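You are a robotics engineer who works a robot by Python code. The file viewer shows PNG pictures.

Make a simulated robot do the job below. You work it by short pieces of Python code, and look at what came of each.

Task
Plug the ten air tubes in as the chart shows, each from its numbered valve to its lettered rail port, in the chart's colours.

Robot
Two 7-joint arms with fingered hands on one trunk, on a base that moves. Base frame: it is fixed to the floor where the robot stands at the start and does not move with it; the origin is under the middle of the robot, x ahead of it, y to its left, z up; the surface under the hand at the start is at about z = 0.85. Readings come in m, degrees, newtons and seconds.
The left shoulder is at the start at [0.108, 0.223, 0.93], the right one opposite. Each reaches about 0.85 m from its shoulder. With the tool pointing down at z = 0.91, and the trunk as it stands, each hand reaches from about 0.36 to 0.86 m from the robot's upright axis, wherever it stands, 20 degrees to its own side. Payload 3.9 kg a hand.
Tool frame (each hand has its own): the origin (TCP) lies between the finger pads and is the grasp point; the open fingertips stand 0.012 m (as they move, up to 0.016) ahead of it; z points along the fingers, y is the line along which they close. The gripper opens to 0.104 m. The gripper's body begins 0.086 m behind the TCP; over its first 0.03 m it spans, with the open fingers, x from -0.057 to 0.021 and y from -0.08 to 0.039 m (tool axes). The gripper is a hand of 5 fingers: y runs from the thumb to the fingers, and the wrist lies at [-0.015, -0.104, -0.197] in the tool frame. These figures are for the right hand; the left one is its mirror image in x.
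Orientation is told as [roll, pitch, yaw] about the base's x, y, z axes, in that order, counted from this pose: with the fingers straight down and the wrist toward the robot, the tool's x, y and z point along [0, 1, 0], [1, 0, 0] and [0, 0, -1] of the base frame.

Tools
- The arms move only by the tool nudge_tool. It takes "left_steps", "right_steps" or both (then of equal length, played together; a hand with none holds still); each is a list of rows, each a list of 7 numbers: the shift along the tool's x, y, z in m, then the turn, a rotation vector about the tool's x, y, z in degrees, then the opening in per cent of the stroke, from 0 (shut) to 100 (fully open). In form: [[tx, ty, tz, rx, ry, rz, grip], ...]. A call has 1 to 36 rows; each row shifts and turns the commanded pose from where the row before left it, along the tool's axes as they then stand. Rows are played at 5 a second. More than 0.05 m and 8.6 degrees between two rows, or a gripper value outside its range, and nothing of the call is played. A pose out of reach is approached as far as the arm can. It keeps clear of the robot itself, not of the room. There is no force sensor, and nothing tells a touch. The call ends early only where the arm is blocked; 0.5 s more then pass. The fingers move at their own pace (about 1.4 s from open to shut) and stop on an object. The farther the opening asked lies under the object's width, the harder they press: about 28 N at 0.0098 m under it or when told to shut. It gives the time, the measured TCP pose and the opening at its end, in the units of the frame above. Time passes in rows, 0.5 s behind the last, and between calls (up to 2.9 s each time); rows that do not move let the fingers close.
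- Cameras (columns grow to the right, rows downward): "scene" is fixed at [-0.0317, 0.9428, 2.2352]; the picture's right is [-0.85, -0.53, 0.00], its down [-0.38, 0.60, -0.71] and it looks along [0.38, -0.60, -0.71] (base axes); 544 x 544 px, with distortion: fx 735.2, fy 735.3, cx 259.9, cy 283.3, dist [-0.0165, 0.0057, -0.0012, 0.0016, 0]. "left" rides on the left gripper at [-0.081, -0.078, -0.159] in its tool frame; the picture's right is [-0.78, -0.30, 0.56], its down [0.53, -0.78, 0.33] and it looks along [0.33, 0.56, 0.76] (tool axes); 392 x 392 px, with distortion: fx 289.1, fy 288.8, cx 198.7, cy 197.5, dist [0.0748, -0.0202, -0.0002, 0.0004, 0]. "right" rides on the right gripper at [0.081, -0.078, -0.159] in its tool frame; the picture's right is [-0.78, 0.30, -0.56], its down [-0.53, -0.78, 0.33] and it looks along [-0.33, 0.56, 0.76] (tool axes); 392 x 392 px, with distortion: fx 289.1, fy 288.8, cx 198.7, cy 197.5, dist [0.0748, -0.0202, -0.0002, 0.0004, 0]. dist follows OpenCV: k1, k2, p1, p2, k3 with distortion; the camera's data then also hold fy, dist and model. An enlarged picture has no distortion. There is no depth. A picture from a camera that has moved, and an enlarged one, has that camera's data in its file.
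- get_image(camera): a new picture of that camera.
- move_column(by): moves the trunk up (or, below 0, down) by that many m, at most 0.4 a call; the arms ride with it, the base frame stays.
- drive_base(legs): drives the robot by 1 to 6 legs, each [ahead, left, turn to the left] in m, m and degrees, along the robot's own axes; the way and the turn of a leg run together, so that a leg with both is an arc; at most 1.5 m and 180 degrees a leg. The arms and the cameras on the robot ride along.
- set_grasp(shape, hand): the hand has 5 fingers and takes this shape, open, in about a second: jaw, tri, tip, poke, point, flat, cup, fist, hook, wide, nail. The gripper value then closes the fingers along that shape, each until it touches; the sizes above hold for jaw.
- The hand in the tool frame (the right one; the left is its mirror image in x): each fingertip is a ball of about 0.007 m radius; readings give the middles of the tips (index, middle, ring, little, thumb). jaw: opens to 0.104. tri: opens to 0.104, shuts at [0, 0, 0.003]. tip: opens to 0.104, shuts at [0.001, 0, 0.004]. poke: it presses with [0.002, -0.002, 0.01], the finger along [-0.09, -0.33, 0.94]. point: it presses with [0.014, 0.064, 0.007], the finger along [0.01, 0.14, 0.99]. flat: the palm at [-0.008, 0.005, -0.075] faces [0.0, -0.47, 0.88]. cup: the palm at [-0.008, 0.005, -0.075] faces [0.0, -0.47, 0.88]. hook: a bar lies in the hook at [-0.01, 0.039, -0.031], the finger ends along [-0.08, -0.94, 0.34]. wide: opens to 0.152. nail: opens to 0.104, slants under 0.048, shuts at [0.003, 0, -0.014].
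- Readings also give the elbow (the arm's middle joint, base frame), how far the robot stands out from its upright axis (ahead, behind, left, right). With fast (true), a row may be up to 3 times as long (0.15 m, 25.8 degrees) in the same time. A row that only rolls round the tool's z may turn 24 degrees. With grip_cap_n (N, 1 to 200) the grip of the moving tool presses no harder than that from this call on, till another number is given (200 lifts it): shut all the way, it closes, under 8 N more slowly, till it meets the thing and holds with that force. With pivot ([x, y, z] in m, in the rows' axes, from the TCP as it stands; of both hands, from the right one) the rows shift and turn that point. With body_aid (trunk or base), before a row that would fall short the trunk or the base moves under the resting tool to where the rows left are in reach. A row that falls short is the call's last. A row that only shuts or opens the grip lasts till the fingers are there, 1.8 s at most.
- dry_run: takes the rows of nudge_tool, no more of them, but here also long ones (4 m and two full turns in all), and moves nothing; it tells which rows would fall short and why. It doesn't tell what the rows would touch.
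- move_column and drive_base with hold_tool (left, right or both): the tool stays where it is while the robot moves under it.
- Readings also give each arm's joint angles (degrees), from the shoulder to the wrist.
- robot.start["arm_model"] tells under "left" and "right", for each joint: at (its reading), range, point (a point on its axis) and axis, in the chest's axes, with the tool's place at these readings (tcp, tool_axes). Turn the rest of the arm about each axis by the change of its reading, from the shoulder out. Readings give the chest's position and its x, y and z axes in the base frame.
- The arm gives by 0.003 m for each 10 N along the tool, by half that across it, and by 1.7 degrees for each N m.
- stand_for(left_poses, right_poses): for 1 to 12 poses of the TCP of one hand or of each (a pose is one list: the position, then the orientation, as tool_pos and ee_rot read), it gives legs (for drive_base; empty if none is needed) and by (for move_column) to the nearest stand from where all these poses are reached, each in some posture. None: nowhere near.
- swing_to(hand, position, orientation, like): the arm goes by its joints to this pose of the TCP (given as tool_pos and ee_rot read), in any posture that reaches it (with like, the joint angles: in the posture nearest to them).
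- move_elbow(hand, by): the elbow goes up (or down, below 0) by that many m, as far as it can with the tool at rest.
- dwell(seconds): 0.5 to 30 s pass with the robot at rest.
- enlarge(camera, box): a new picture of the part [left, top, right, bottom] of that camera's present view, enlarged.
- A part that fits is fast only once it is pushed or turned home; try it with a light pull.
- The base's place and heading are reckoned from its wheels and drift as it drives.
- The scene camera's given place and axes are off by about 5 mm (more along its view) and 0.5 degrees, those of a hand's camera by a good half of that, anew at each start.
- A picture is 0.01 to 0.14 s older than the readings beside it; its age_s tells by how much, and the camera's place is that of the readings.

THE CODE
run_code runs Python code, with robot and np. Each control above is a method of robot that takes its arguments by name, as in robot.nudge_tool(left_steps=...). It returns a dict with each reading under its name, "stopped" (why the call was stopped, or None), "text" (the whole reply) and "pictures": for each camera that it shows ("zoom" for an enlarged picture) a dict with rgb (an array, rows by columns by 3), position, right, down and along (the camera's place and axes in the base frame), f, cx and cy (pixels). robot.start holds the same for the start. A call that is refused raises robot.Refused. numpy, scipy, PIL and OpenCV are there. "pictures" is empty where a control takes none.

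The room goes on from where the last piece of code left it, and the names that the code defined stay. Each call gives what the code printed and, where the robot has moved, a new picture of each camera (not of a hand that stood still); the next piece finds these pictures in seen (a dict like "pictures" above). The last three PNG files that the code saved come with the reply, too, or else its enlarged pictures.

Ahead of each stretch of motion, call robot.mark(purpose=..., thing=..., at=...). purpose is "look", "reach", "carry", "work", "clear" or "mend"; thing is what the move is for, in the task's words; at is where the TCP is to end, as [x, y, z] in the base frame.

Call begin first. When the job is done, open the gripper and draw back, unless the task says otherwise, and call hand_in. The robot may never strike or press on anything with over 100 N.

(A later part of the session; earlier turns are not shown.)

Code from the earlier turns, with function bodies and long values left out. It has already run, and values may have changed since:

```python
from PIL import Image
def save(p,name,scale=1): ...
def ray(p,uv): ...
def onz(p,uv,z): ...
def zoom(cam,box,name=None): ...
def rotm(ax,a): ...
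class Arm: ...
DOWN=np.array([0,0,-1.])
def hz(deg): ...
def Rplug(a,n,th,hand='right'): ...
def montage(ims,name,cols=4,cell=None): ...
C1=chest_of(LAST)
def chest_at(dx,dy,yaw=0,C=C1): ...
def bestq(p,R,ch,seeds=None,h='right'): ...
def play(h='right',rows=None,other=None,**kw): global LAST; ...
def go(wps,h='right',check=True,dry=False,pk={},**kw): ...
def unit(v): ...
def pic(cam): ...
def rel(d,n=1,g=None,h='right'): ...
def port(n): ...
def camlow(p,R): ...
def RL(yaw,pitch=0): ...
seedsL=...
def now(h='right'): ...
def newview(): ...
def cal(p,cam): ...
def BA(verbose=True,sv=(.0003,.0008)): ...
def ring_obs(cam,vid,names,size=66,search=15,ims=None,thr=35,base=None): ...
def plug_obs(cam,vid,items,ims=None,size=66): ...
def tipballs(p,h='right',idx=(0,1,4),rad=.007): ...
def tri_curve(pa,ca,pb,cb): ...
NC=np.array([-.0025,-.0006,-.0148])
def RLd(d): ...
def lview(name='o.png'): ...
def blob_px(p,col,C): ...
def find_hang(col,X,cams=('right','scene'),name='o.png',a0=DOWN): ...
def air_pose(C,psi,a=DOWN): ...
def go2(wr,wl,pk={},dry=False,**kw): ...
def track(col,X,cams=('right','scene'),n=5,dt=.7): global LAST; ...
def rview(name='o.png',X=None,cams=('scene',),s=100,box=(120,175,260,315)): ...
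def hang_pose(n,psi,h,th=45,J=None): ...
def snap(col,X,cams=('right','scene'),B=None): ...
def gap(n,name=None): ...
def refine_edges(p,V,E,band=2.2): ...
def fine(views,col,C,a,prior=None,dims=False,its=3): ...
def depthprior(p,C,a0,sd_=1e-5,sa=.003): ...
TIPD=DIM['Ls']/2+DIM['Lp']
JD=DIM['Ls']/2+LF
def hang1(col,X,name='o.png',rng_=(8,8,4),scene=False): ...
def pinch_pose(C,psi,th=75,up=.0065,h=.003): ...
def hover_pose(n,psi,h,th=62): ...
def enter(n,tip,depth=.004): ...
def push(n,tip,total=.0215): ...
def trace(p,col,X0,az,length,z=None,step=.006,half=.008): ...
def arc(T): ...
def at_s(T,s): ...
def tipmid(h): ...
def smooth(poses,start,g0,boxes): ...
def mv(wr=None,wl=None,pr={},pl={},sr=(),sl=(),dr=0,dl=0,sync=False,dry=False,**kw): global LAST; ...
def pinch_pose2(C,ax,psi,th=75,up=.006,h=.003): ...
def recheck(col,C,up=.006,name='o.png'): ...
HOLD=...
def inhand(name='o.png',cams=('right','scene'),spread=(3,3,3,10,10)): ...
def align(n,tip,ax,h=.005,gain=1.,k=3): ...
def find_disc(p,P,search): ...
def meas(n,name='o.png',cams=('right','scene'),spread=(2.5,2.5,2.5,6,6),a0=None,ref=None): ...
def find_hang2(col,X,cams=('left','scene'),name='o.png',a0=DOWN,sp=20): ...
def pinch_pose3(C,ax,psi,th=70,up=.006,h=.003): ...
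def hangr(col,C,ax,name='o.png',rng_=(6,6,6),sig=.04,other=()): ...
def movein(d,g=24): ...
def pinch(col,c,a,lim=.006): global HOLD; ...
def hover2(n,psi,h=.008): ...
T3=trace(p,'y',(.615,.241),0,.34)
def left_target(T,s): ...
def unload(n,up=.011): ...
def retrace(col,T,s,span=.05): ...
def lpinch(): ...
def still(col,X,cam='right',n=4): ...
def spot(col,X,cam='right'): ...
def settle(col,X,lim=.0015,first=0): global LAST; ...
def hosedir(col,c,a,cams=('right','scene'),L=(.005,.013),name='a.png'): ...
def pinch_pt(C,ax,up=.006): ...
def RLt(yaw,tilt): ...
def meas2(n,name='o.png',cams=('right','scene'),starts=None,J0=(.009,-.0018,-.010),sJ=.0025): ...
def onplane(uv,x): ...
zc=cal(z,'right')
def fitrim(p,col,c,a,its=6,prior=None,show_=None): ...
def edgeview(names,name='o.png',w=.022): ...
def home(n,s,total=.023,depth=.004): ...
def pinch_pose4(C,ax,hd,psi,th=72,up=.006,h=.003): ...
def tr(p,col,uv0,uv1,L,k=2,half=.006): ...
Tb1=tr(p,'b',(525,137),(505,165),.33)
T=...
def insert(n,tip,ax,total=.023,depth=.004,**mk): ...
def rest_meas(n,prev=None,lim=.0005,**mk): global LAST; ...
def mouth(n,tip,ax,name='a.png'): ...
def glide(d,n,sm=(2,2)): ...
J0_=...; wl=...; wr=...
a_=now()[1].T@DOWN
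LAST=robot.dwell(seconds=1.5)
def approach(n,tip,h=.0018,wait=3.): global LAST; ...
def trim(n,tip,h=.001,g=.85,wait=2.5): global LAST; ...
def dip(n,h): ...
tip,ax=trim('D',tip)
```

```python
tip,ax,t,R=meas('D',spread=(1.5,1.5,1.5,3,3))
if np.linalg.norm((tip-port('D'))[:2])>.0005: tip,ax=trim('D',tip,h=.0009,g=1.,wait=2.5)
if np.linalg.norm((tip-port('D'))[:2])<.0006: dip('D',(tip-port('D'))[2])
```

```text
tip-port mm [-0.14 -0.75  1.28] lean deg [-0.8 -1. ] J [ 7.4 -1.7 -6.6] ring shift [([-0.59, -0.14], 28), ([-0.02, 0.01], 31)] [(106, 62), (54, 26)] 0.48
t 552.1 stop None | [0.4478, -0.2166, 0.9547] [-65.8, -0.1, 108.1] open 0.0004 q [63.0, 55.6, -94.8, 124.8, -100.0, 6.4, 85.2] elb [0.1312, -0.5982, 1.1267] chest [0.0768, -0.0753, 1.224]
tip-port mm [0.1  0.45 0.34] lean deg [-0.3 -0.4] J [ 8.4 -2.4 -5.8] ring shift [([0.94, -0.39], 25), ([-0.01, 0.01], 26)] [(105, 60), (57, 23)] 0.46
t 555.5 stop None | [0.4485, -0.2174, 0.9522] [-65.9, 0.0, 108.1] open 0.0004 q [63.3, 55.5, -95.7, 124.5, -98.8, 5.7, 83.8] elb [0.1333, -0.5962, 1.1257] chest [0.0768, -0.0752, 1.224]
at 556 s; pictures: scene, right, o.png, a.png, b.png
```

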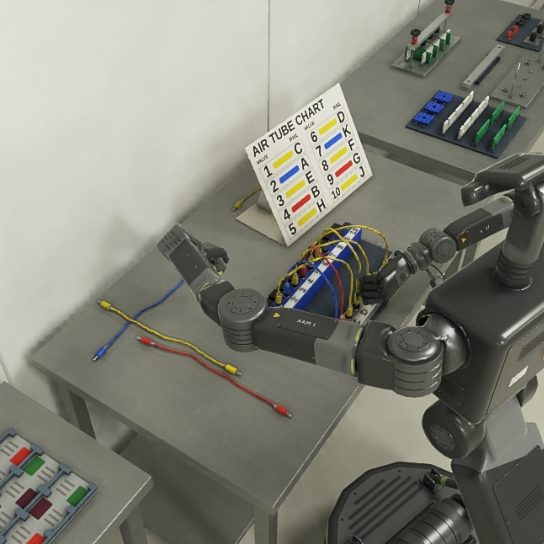

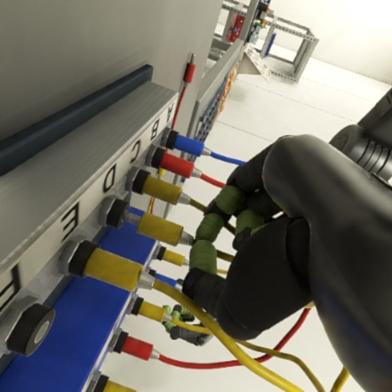

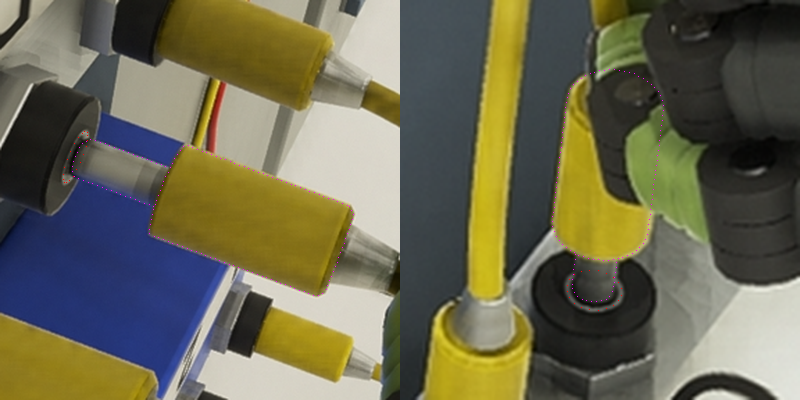

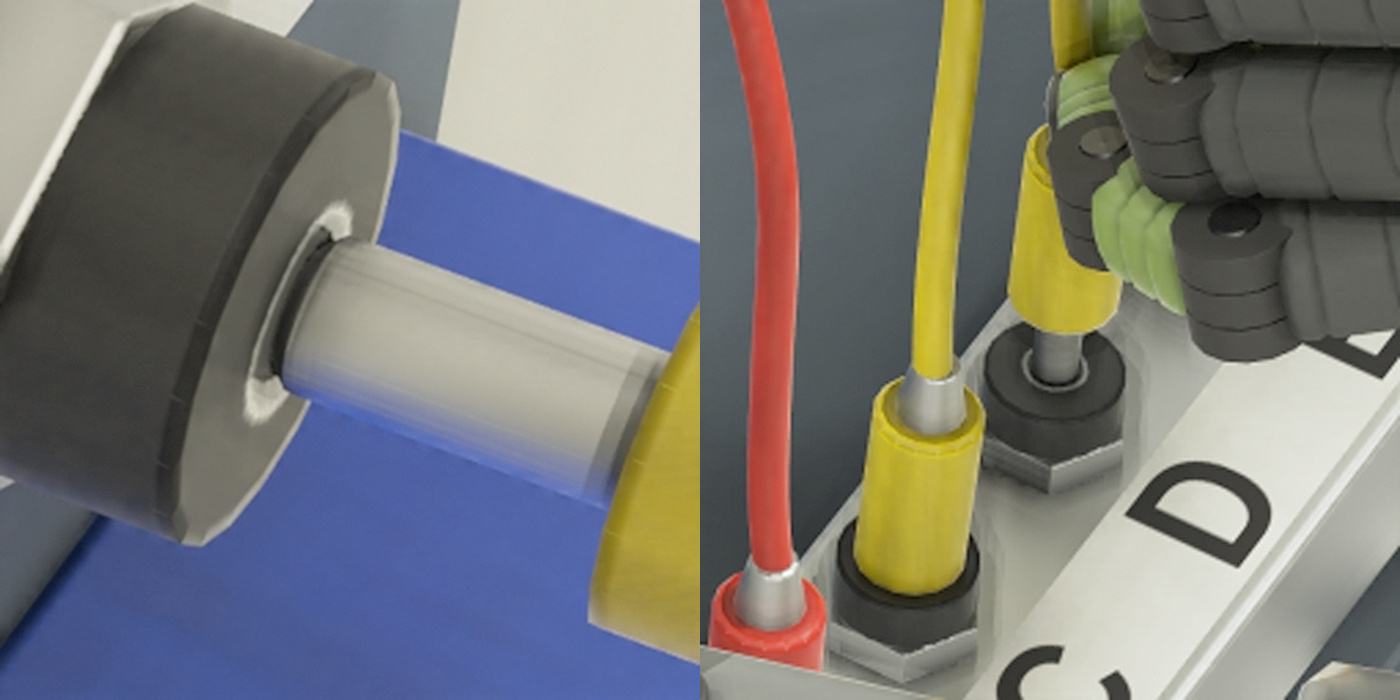

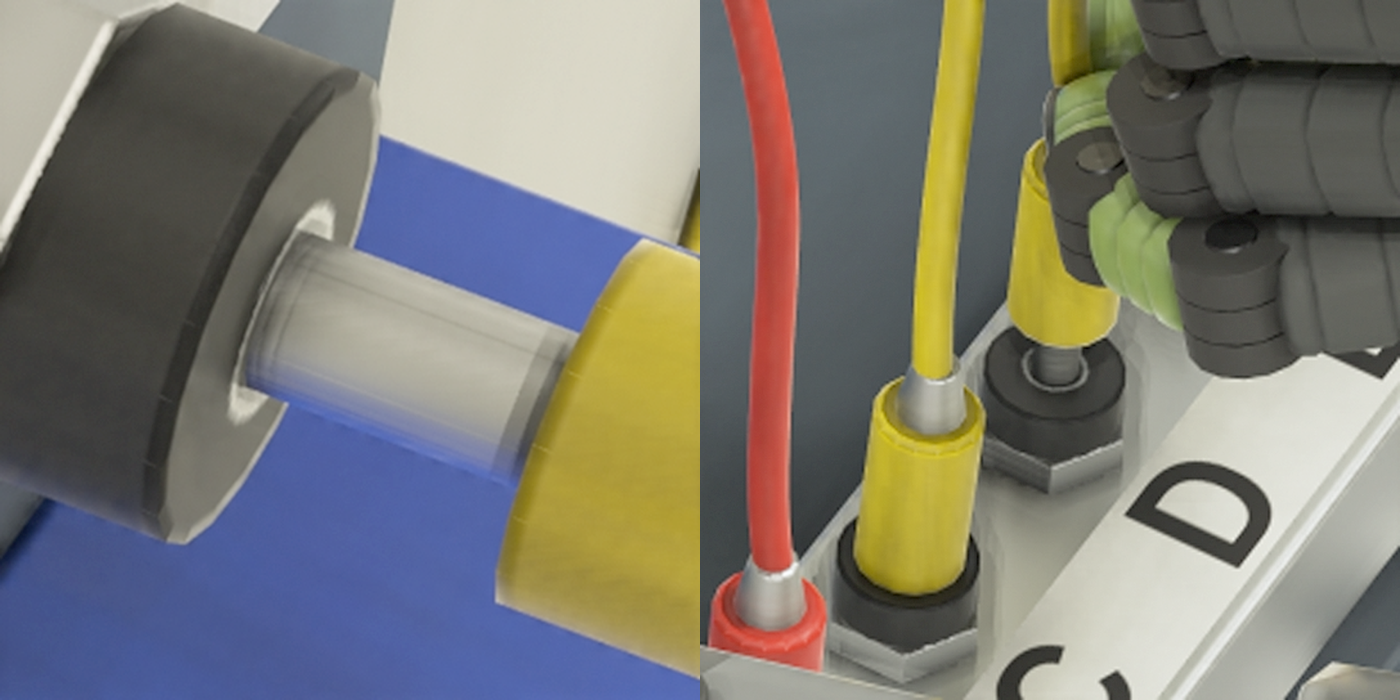

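```python
t,R=now();Jt=np.array([.0078,-.0019,-.0062])
def yawed(n,dpsi,dz=0):
    t,R=now();M=rotm([0,0,1],np.radians(dpsi));Pz=np.r_[port(n)[:2],t[2]];return Pz+M@(t-Pz)+[0,0,dz],M@R
for dpsi in (0,-6,-10,-14):
    R1=rotm([0,0,1],np.radians(dpsi))@R;t1=port('D')+[0,0,.0352-.002]-R1@Jt
    print(dpsi,[(n,(R1.T@(port(n)+[0,0,.0352]-t1)*1e3).round(1)) for n in 'CE'])
p1,R1=yawed('D',-11,-.003);go([(p1,R1,0)],dry=True,pk=dict(N=6))
```

```text
0 [('C', array([ 0.9, 34. ,  4.5])), ('E', array([ 11. , -37.7, -18.5]))]
-6 [('C', array([ 2.5, 35.1,  1. ])), ('E', array([  9.5, -38.9, -15.1]))]
-10 [('C', array([ 3.5, 35.6, -1.3])), ('E', array([  8.4, -39.4, -12.7]))]
-14 [('C', array([ 4.6, 35.9, -3.7])), ('E', array([  7.3, -39.7, -10.3]))]
6 rows; every row is in reach
right fingertips at the last pose, as now bent (base frame): [[0.435, -0.215, 0.95], [0.399, -0.226, 0.981], [0.401, -0.229, 0.998], [0.401, -0.23, 1.011], [0.436, -0.228, 0.951]]
at 556 s; pictures: scene
```

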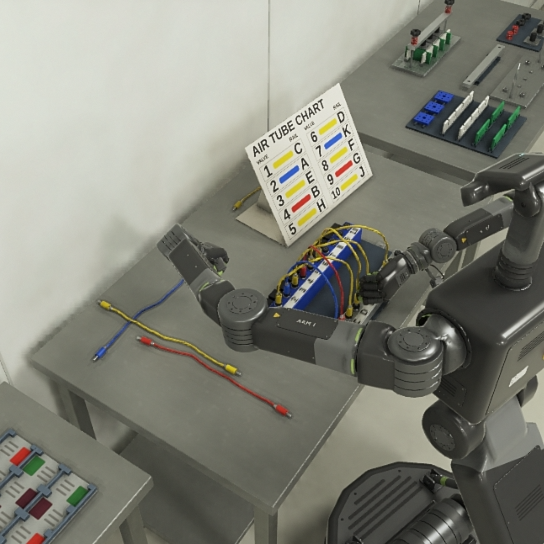

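```python
p1,R1=yawed('D',-14,-.003);go([(p1,R1,0)],pk=dict(N=7))
tip,ax,t,R=meas('D',cams=('right',),spread=(2,2,2,4,4));rview('a.png')
```

```text
t 557.2 stop None | [0.4486, -0.2192, 0.9509] [-65.9, -0.4, 94.1] open 0.0004 q [26.1, 48.5, -58.2, 130.6, -145.0, 26.5, 117.6] elb [0.0752, -0.5547, 1.0226] chest [0.0744, -0.0745, 1.223]
tip-port mm [-10.84  -4.87  -6.51] lean deg [-7.4 -4.8] J [  9.2  -3.9 -10.9] ring shift [(None, 13)] [(105, 27)] 0.41
at 557 s; pictures: scene, right, o.png, a.png
```

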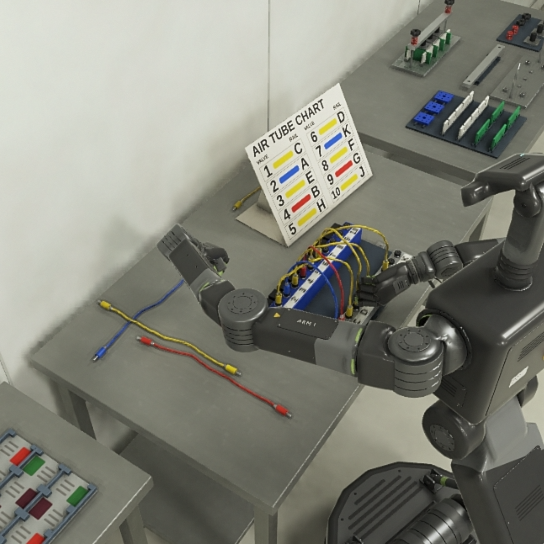

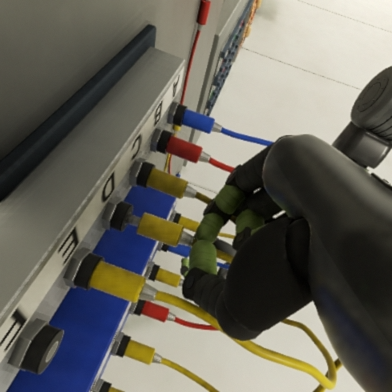

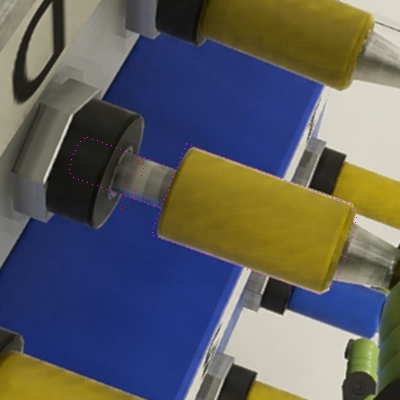

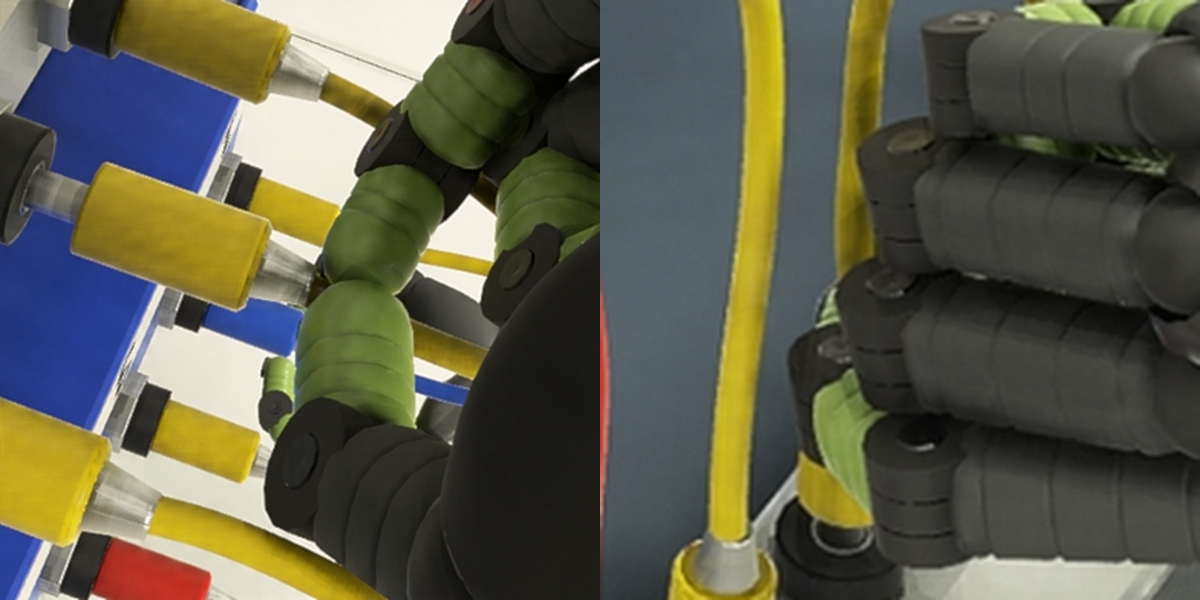

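```python
play('right',rel([0,0,-.017],6)+rel([0,0,0],1));edgeview('CDE');rview('a.png')
```

```text
t 558.8 stop None | [0.4497, -0.2184, 0.9409] [-66.5, -0.3, 94.1] open 0.0004 q [23.4, 47.5, -56.9, 129.1, -144.2, 25.2, 114.0] elb [0.0676, -0.5497, 1.0114] chest [0.0749, -0.0739, 1.2242]
[ 0.2808 -0.3091  0.9295]
at 559 s; pictures: scene, right, o.png, a.png
```

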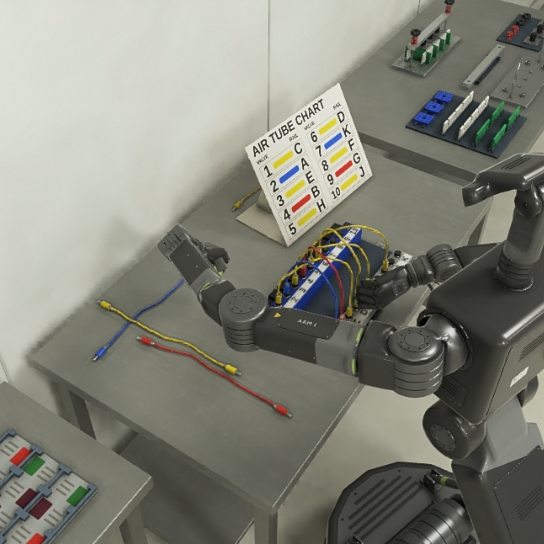

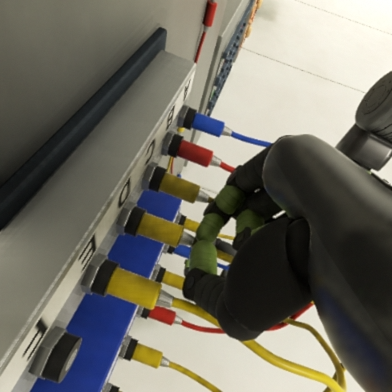

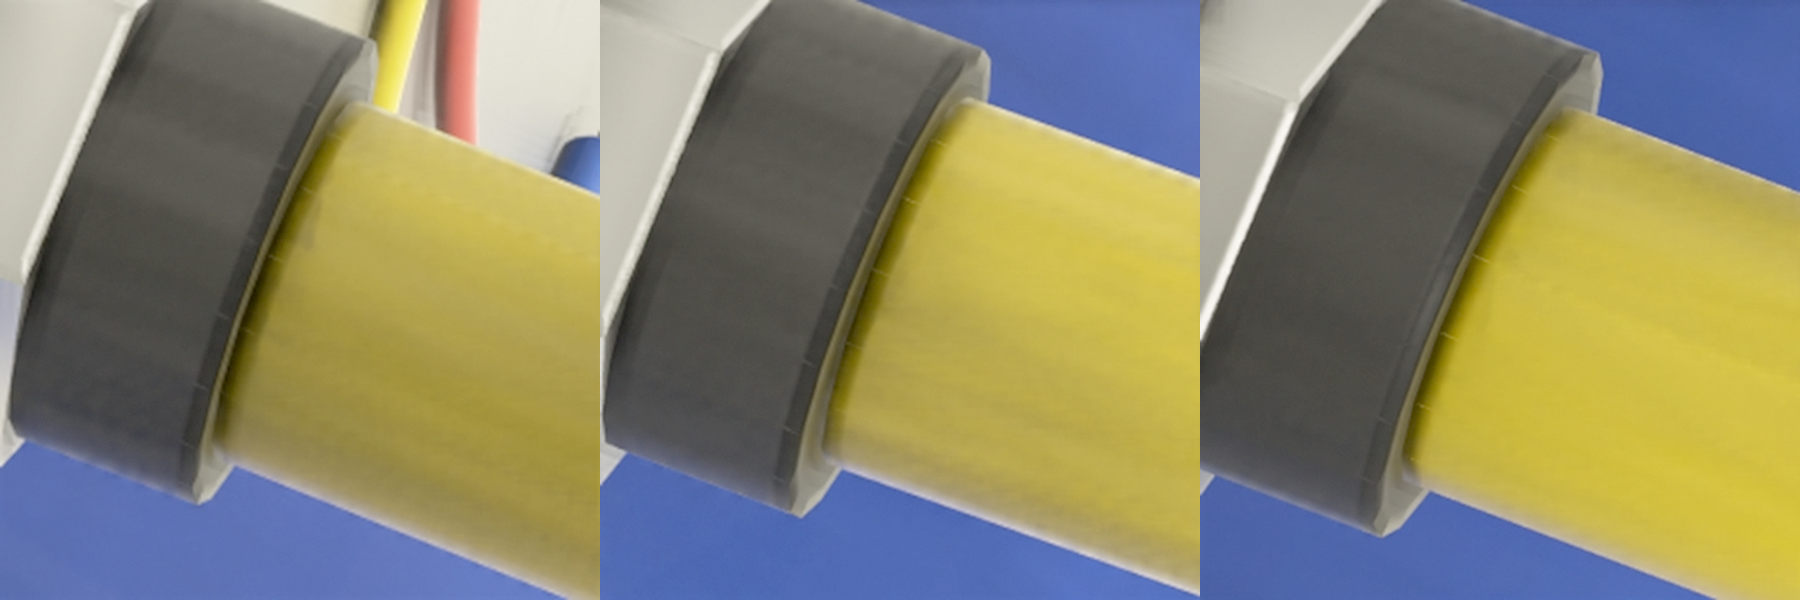

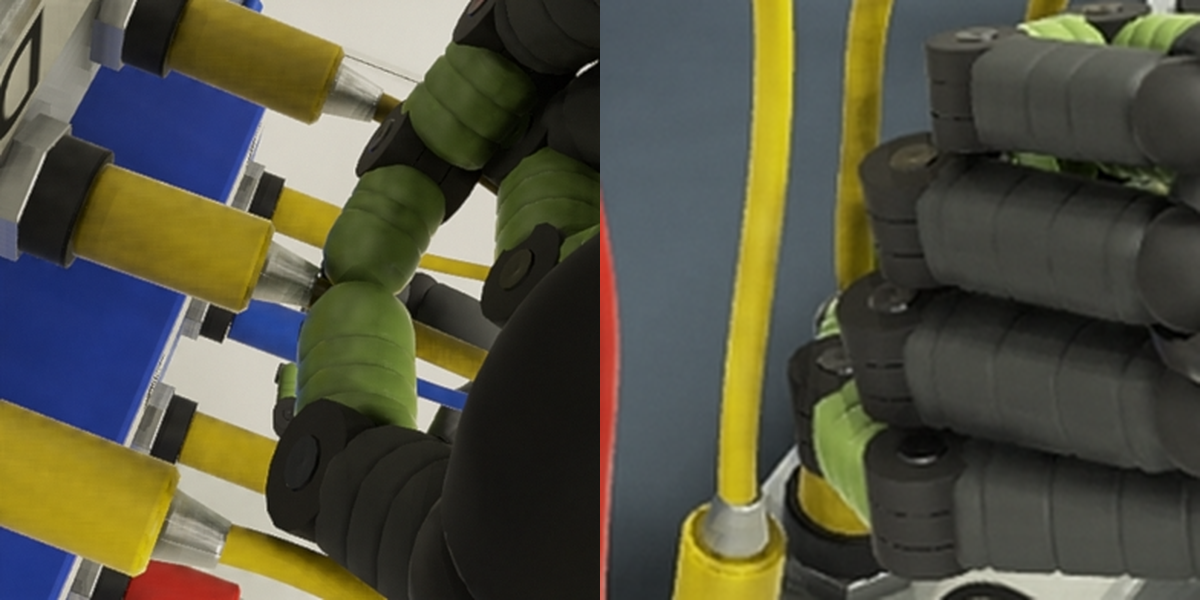

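```python
unload('D',.010)
pl_=cal(pic('left'),'left');zL=cal(zoom('left',[20,20,150,150]),'left');ps=cal(pic('scene'),'scene');zS=cal(zoom('scene',[215,160,305,250]),'scene')
montage([zL['rgb'],zS['rgb']],'o.png',2,900);print(zL['position'])
print(LAST['stands out'],LAST['trunk travel left (down, up)'],LAST['robot x, y, heading'],LAST['chest position'],LAST['chest axes'])
print(robot.start['stands out'],robot.start['trunk travel left (down, up)'],robot.start['chest position'],robot.start['chest axes'],C1)
```

```text
t 559.9 stop None | [0.4489, -0.2191, 0.9428] [-65.7, -0.3, 94.1] open 0.0004 q [23.5, 47.7, -56.5, 129.7, -143.5, 26.4, 114.1] elb [0.0662, -0.5523, 1.0119] chest [0.0767, -0.0752, 1.2241]
[0.682  0.0019 1.0929]
[0.69, 0.343, 0.422, 0.529] [-0.338, 0.053] [0.1005, -0.0823, -18.1] [0.0767, -0.0752, 1.2241] [[0.9512, -0.3083, -0.0129], [0.3083, 0.9513, -0.0001], [0.0124, -0.0039, 0.9999]]
[0.586, 0.452, 0.513, 0.43] [-0.075, 0.316] [0.0733, 0.0007, 0.9415] [[0.9375, -0.0002, -0.3481], [0.0, 1.0, -0.0005], [0.3481, 0.0005, 0.9375]] (array([-0.024 ,  0.001 ,  1.2183]), array([[ 0.9999, -0.    ,  0.0153],
       [-0.    ,  1.    ,  0.0004],
       [-0.0153, -0.0004,  0.9999]]))
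at 560 s; pictures: scene, a.png, o.png
```

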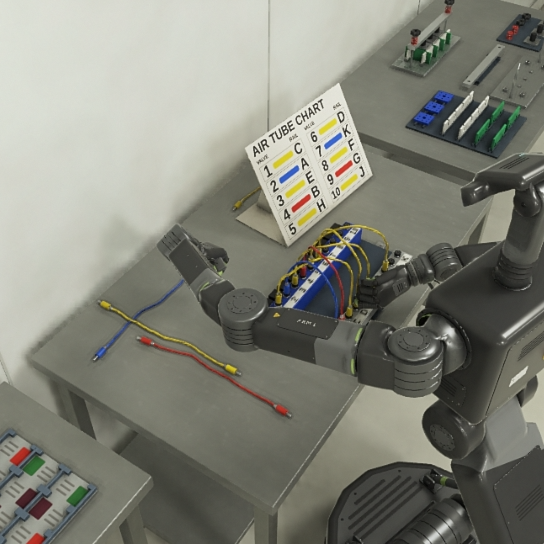

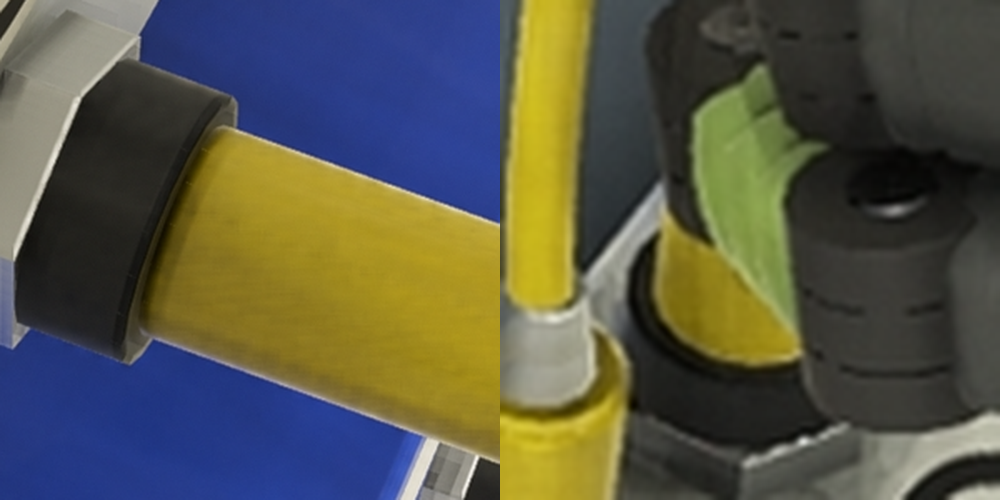

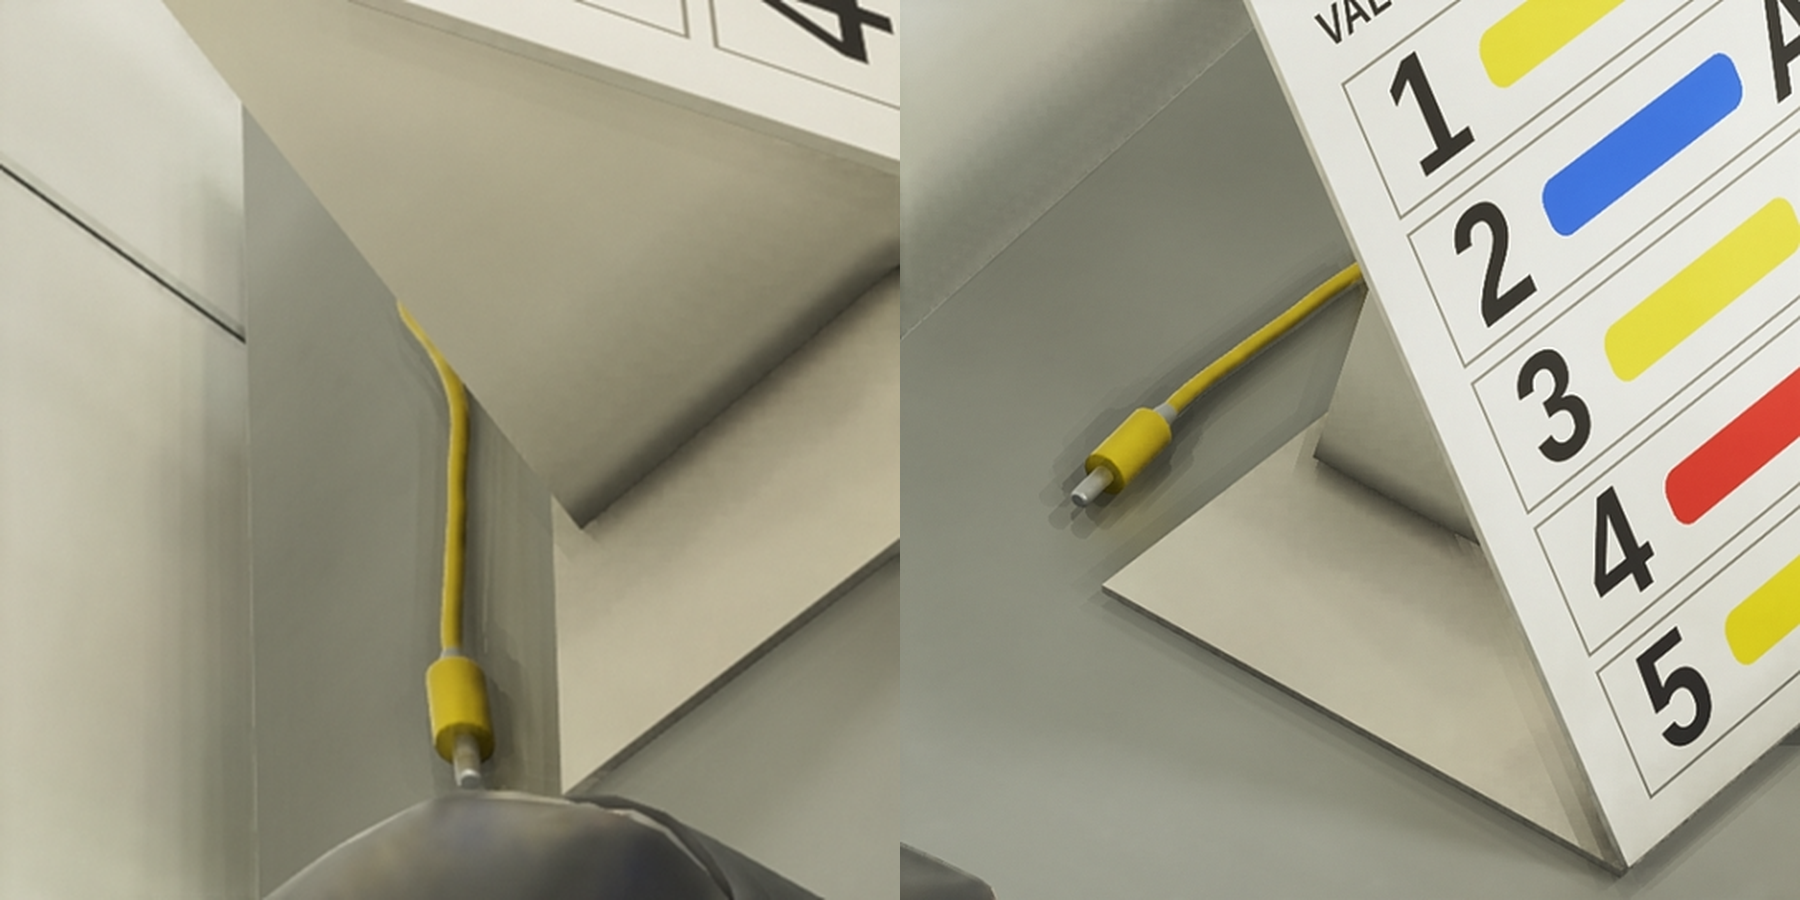

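```python
import inspect
print(seedsL)
save(pic('scene'),'s.png')
```

```text
[[90, 40, -90, 95, 60, -60, 30], [70, 50, -80, 100, 100, -50, -20], [60, 40, -60, 100, 0, -20, 0], [90, 20, -90, 70, 40, -40, 0], [95, 30, -95, 80, 40, -55, 100]]
at 560 s; pictures: s.png
```

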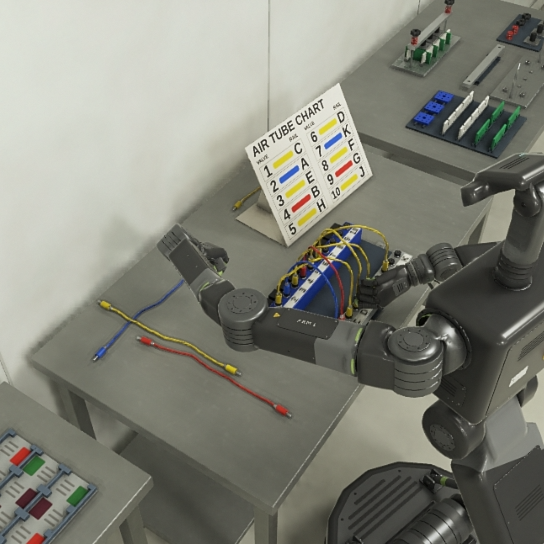

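```python
S=cal(pic('scene'),'scene')
zz=cal(zoom('scene',[215,70,395,250]),'scene');print(zz['rgb'].shape)
im=Image.fromarray(zz['rgb']).resize((1080,1080),Image.LANCZOS);im.save('o.png')
for nm,uv in dict(tip=(178,497),fer=(268,410),hose=(460,268),bc=(203,586),sup=(413,457)).items():
    k=zS['rgb'].shape[0]/900;print(nm,onz(zS,np.array(uv)*k,.855).round(4))
Image.fromarray(zL['rgb']).resize((900,900),Image.LANCZOS).save('a.png')
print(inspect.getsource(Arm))
```

```text
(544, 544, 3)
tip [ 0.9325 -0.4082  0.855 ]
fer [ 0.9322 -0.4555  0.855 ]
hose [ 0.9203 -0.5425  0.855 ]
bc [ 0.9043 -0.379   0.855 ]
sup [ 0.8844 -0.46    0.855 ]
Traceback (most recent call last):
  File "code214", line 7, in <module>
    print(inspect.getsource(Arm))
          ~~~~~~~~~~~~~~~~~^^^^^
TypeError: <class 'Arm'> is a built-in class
at 560 s; pictures: o.png, a.png
```

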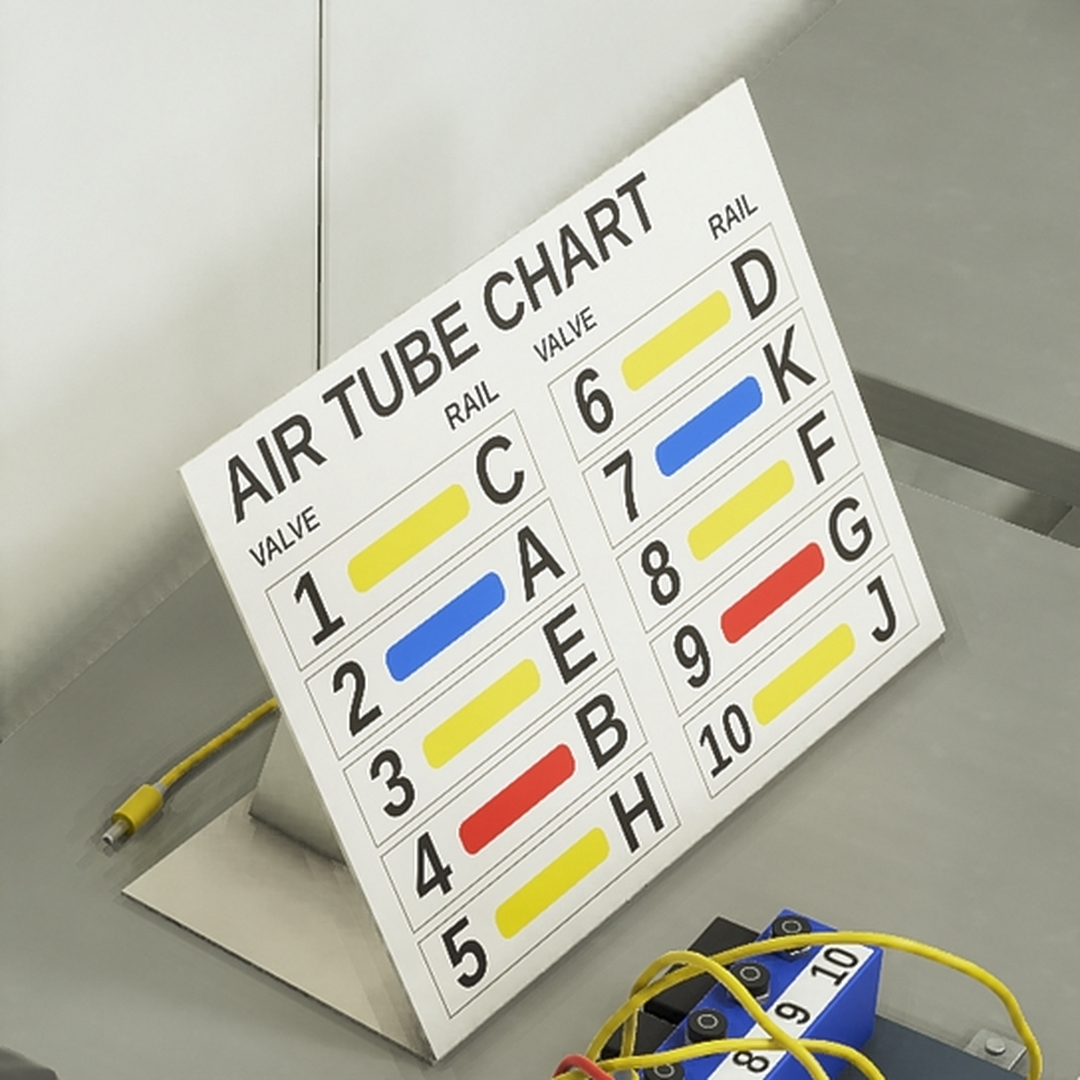

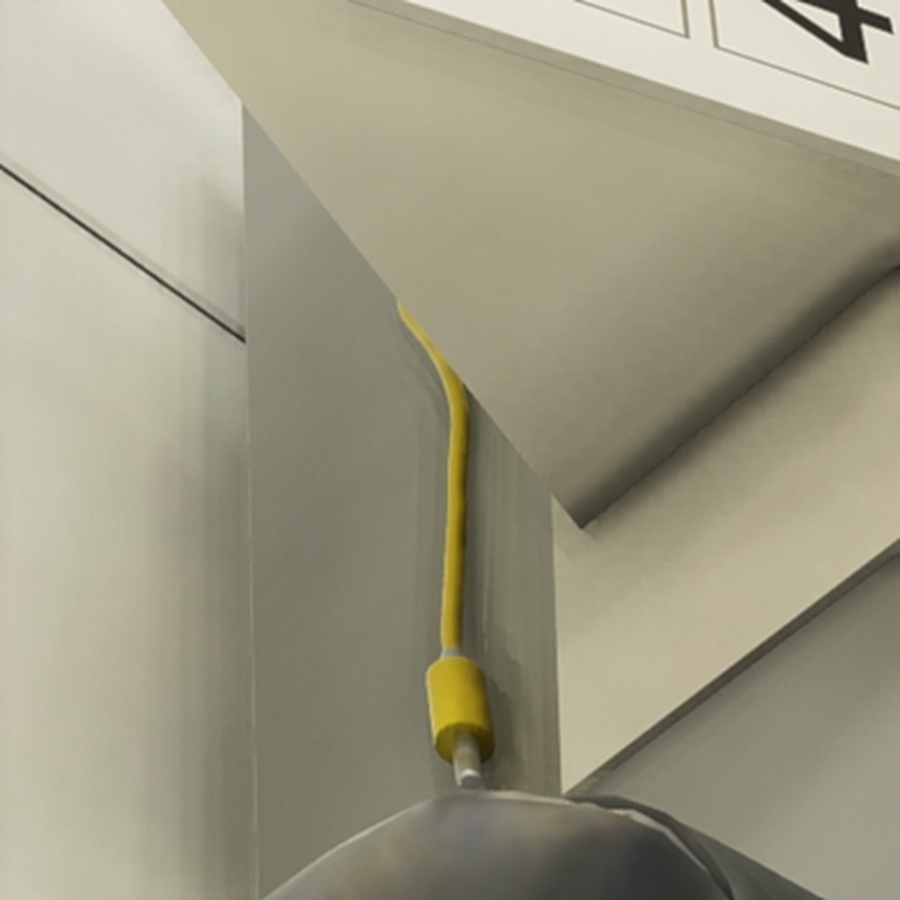

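```python
k=544/1080;f=lambda uv:(np.array(uv)+.5)*k-.5
FL=onz(zz,f((435,1058)),.853);FR=onz(zz,f((945,630)),.853);BL=onz(zz,f((122,893)),.853)
e=unit(FR-FL);o,d=ray(zz,f((181,468)));TL=o+d*((FL-o)@e)/(d@e);o,d=ray(zz,f((742,77)));TR=o+d*((FR-o)@e)/(d@e)
print(FL,FR,BL,TL,TR,e,(BL-FL)@e)
print('wall/table edge',onz(zz,f((0,742)),.85),onz(zz,f((205,565)),.85),'right edge',onz(zz,f((900,478)),.85),onz(zz,f((1079,545)),.85))
CH=dict(FL=FL,FR=FR,BL=BL,TL=TL,TR=TR)
print(C1)
seedsR=[[90,40,-90,95,60,-60,30],[70,80,-70,100,0,30,0],[40,60,-40,90,0,20,0],[23,48,-57,130,-144,26,114],[90,20,-90,70,90,-60,0]]
def rpose(n,psi,th=66,h=.008):
    R=Rplug(DOWN,hz(psi),th);return port(n)+[0,0,h+TIPD+JD]-R@np.array([.0087,-.0012,-.0086]),R
Rp_={'v7':rpose('7',47),'v10':rpose('10',47),'K':rpose('K',30),'F':rpose('F',18),'G':rpose('G',4),'J':rpose('J',4),'air7':(np.array([.63,-.375,1.04]),Rplug(DOWN,hz(47),67)),'air10':(np.array([.63,-.49,1.04]),Rplug(DOWN,hz(47),67)),'airK':(np.array([.435,-.45,1.03]),Rplug(unit([-.5,.1,-.86]),unit(hz(25)-unit([-.5,.1,-.86])*(hz(25)@unit([-.5,.1,-.86]))),74))}
tb=lambda X,R:(np.r_[X,.8572]-R@NC,R)
Lp_={'b1':tb([.897,-.04],RL(-20)),'y2':tb([.757,.071],RL(-90)),'r2':tb([.6,.11],RL(-90)),'c7':([.56,-.37,1.235],RL(-90)),'c10':([.56,-.485,1.235],RL(-90)),'h10':([.52,-.40,1.135],RL(-90)),'K':([.5,-.45,1.12],RL(-90)),'y6':tb([.932,-.465],RLt(-25,25))}
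for b in [(.10,-.2,-24),(.12,-.2,-30),(.12,-.25,-35),(.14,-.22,-40),(.14,-.28,-40),(.16,-.22,-45)]:
    ch=chest_at(*b);o=[]
    for k_,(p,R) in Rp_.items():
        r=bestq(p,R,ch,seedsR,'right');o.append(f'{k_}:{r[0]:.0f}' if r else k_+':--')
    o.append('|')
    for k_,(p,R) in Lp_.items():
        r=bestq(p,R,ch,seedsL,'left');o.append(f'{k_}:{r[0]:.0f}' if r else k_+':--')
    print(b,' '.join(o))
```

```text
[ 0.7188 -0.3602  0.853 ] [ 0.6636 -0.7768  0.853 ] [ 0.9056 -0.3803  0.853 ] [ 0.8662 -0.3797  1.113 ] [ 0.8135 -0.7966  1.1129] [-0.1312 -0.9914  0.    ] -0.004567919320732848
wall/table edge [ 1.0232 -0.4468  0.85  ] [ 1.0167 -0.6248  0.85  ] right edge [ 0.7446 -0.8877  0.85  ] [ 0.6381 -0.8838  0.85  ]
(array([-0.024 ,  0.001 ,  1.2183]), array([[ 0.9999, -0.    ,  0.0153],
       [-0.    ,  1.    ,  0.0004],
       [-0.0153, -0.0004,  0.9999]]))
(0.1, -0.2, -24) v7:41 v10:32 K:40 F:21 G:15 J:19 air7:38 air10:-- airK:42 | b1:17 y2:23 r2:28 c7:45 c10:30 h10:50 K:42 y6:--
(0.12, -0.2, -30) v7:35 v10:30 K:41 F:22 G:16 J:20 air7:31 air10:-- airK:43 | b1:47 y2:33 r2:25 c7:46 c10:40 h10:41 K:45 y6:--
(0.12, -0.25, -35) v7:24 v10:29 K:40 F:24 G:18 J:20 air7:21 air10:-- airK:42 | b1:51 y2:20 r2:35 c7:42 c10:46 h10:29 K:32 y6:--
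(0.14, -0.22, -40) v7:23 v10:24 K:44 F:24 G:18 J:22 air7:17 air10:-- airK:46 | b1:66 y2:10 r2:37 c7:38 c10:46 h10:26 K:30 y6:--
(0.14, -0.28, -40) v7:19 v10:25 K:37 F:23 G:17 J:18 air7:16 air10:12 airK:39 | b1:62 y2:3 r2:38 c7:31 c10:45 h10:18 K:20 y6:--
(0.16, -0.22, -45) v7:19 v10:20 K:44 F:23 G:18 J:22 air7:14 air10:-- airK:47 | b1:60 y2:41 r2:29 c7:31 c10:45 h10:19 K:23 y6:--
at 560 s; pictures: none, as the robot has not moved
```

```python
z2=cal(zoom('scene',[80,284,340,544]),'scene');z3=cal(zoom('scene',[284,284,544,544]),'scene')
Image.fromarray((255*(z2['rgb']/255.)**.7).astype(np.uint8)).resize((900,900),Image.LANCZOS).save('o.png')
Image.fromarray((255*(z3['rgb']/255.)**.7).astype(np.uint8)).resize((900,900),Image.LANCZOS).save('a.png')
```

```text
at 560 s; pictures: o.png, a.png
```

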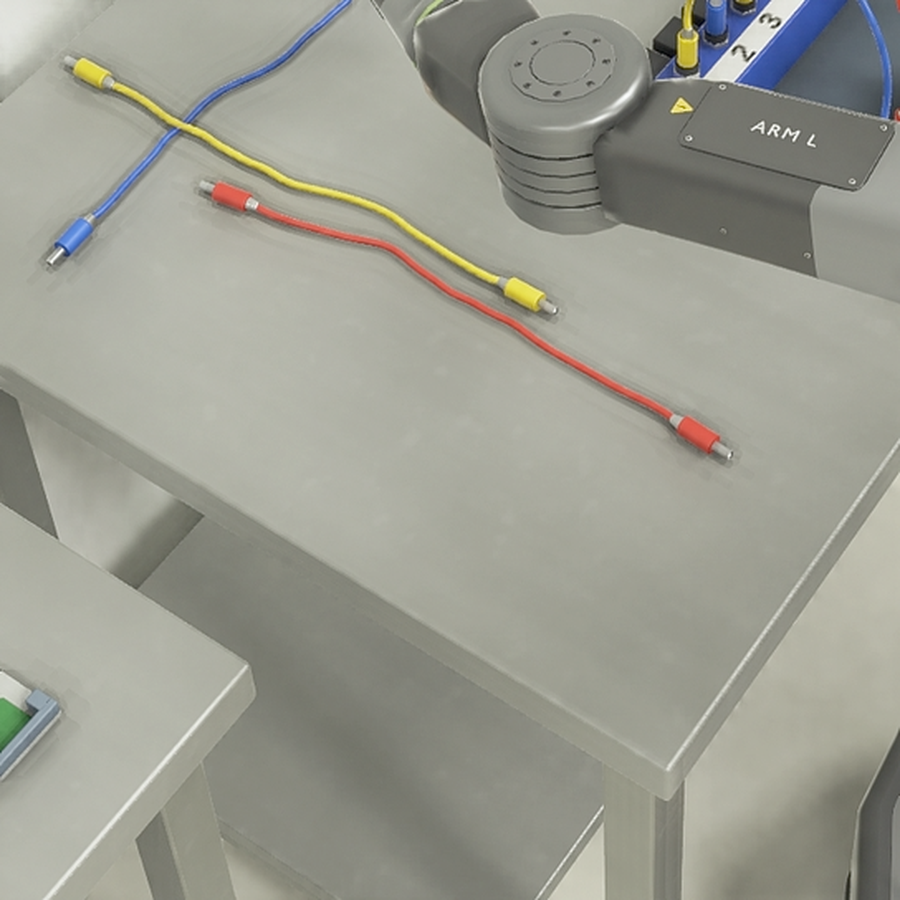

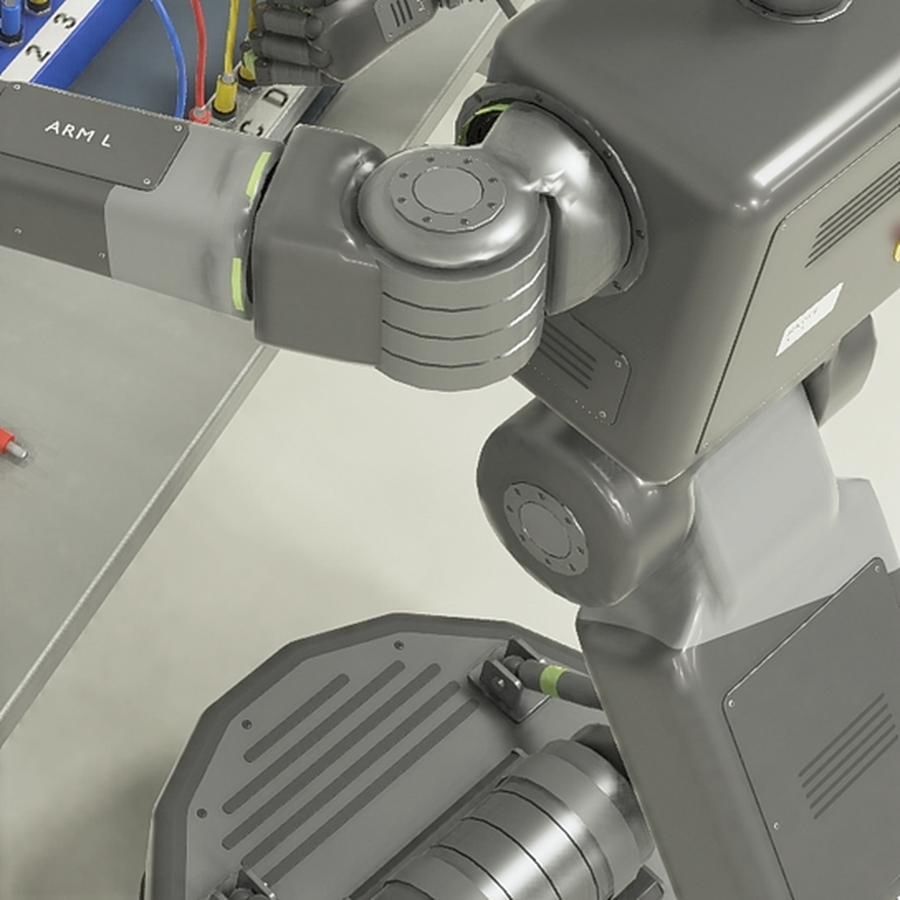

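```python
k=544/900;f=lambda uv:(np.array(uv)+.5)*k-.5
print('table corner',onz(z2,f((672,772)),.85),onz(z2,f((900,440)),.85),onz(z2,f((0,362)),.85))
for z in (.15,.2,.25,.3,.35,.4):
    print(z,'left edge',onz(z2,f((225,830)),z).round(3),'front',onz(z2,f((537,897)),z).round(3),onz(z2,f((603,808)),z).round(3),'back',onz(z2,f((200,517)),z).round(3),onz(z2,f((137,590)),z).round(3))
for z in (.2,.25,.3,.35):print('base',z,[onz(z3,f(u),z).round(3)[:2] for u in((150,812),(203,712),(295,640),(400,612),(505,622))])
print('hip',[onz(z3,f((478,480)),z).round(3) for z in (.8,.9,1.0)])
T=trace(z2,'blue',onz(z2,f((95,212)),.853),-90,.3);print(T[::5].round(3));
T2=trace(z2,'yellow',onz(z2,f((495,280)),.853),0,.34);print(T2[::5].round(3))
T3=trace(z2,'red',onz(z2,f((668,415)),.853),0,.34);print(T3[::5].round(3))
print(Tb1[::5].round(3))
zc=cal(zoom('scene',[90,280,170,360]),'scene');Image.fromarray(zc['rgb']).resize((900,900),Image.LANCZOS).save('o.png')
```

```text
table corner [0.3426 0.3224 0.85  ] [0.3392 0.0441 0.85  ] [0.8785 0.3107 0.85  ]
0.15 left edge [0.827 0.263 0.15 ] front [0.564 0.168 0.15 ] [0.56  0.069 0.15 ] back [1.047 0.025 0.15 ] [1.047 0.119 0.15 ]
0.2 left edge [0.807 0.279 0.2  ] front [0.55  0.186 0.2  ] [0.546 0.09  0.2  ] back [1.022 0.047 0.2  ] [1.021 0.139 0.2  ]
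0.25 left edge [0.786 0.295 0.25 ] front [0.536 0.205 0.25 ] [0.532 0.111 0.25 ] back [0.996 0.069 0.25 ] [0.995 0.159 0.25 ]
0.3 left edge [0.766 0.312 0.3  ] front [0.522 0.224 0.3  ] [0.518 0.132 0.3  ] back [0.97  0.092 0.3  ] [0.97  0.179 0.3  ]
0.35 left edge [0.746 0.328 0.35 ] front [0.508 0.242 0.35 ] [0.504 0.153 0.35 ] back [0.945 0.114 0.35 ] [0.944 0.198 0.35 ]
0.4 left edge [0.725 0.344 0.4  ] front [0.494 0.261 0.4  ] [0.49  0.174 0.4  ] back [0.919 0.136 0.4  ] [0.918 0.218 0.4  ]
base 0.2 [array([ 0.362, -0.022]), array([ 0.367, -0.129]), array([ 0.331, -0.237]), array([ 0.263, -0.313]), array([ 0.178, -0.354])]
base 0.25 [array([0.352, 0.002]), array([ 0.358, -0.103]), array([ 0.322, -0.208]), array([ 0.256, -0.282]), array([ 0.173, -0.322])]
base 0.3 [array([0.343, 0.025]), array([ 0.348, -0.077]), array([ 0.313, -0.178]), array([ 0.249, -0.251]), array([ 0.169, -0.291])]
base 0.35 [array([0.333, 0.049]), array([ 0.339, -0.05 ]), array([ 0.305, -0.149]), array([ 0.242, -0.22 ]), array([ 0.164, -0.259])]
hip [array([ 0.177, -0.061,  0.8  ]), array([0.164, 0.009, 0.9  ]), array([0.15 , 0.079, 1.   ])]
Traceback (most recent call last):
  File "code217", line 7, in <module>
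    T=trace(z2,'blue',onz(z2,f((95,212)),.853),-90,.3);print(T[::5].round(3));
  File "code85", line 4, in trace
    z=ZT if z is None else z;m=gaussian_filter(chroma(p,col)*~green(p),.5);X=np.array([X0[0],X0[1],z]);d=hz(az);out=[];s=np.linspace(-half,half,49)
                                               ~~~~~~~~~~~~~^~~~~~~~~~
TypeError: unsupported operand type(s) for *: 'NoneType' and 'bool'
at 560 s; pictures: none, as the robot has not moved
```

```python
T=trace(z2,'b',onz(z2,f((95,212)),.853),-90,.3);print(T[::4].round(3));
T2=trace(z2,'y',onz(z2,f((495,280)),.853),0,.34);print(T2[::4].round(3))
T3=trace(z2,'r',onz(z2,f((668,415)),.853),0,.34);print(T3[::4].round(3))
print(Tb1[::4].round(3))
zc=cal(zoom('scene',[90,280,170,360]),'scene');Image.fromarray(zc['rgb']).resize((900,900),Image.LANCZOS).save('o.png')
```

```text
[[ 0.906  0.179  0.853]
 [ 0.906  0.155  0.853]
 [ 0.908  0.131  0.853]
 [ 0.909  0.107  0.853]
 [ 0.909  0.077  0.853]
 [ 0.908  0.053  0.853]
 [ 0.902  0.029  0.853]
 [ 0.892  0.007  0.853]
 [ 0.887 -0.016  0.853]
 [ 0.887 -0.041  0.853]
 [ 0.885 -0.064  0.853]]
[[0.636 0.079 0.853]
 [0.66  0.078 0.853]
 [0.684 0.076 0.853]
 [0.708 0.074 0.853]
 [0.731 0.07  0.853]
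 [0.755 0.071 0.853]
 [0.779 0.076 0.853]
 [0.802 0.083 0.853]
 [0.826 0.083 0.853]
 [0.85  0.084 0.853]
 [0.874 0.083 0.853]
 [0.898 0.082 0.853]
 [0.922 0.083 0.853]
 [0.946 0.079 0.853]
 [0.97  0.078 0.853]]
[[0.476 0.11  0.853]
 [0.5   0.109 0.853]
 [0.524 0.109 0.853]
 [0.548 0.108 0.853]
 [0.572 0.107 0.853]
 [0.596 0.104 0.853]
 [0.62  0.103 0.853]
 [0.644 0.103 0.853]
 [0.668 0.101 0.853]
 [0.692 0.097 0.853]
 [0.716 0.094 0.853]
 [0.74  0.1   0.853]
 [0.763 0.106 0.853]
 [0.786 0.112 0.853]
 [0.81  0.114 0.853]]
[[ 0.896 -0.153  0.853]
 [ 0.892 -0.13   0.853]
 [ 0.887 -0.106  0.853]
 [ 0.883 -0.082  0.853]
 [ 0.885 -0.058  0.853]
 [ 0.887 -0.034  0.853]
 [ 0.887 -0.01   0.853]
 [ 0.894  0.013  0.853]
 [ 0.904  0.035  0.853]
 [ 0.908  0.059  0.853]
 [ 0.91   0.089  0.853]
 [ 0.908  0.113  0.853]
 [ 0.907  0.137  0.853]
 [ 0.906  0.161  0.853]]
at 560 s; pictures: o.png
```

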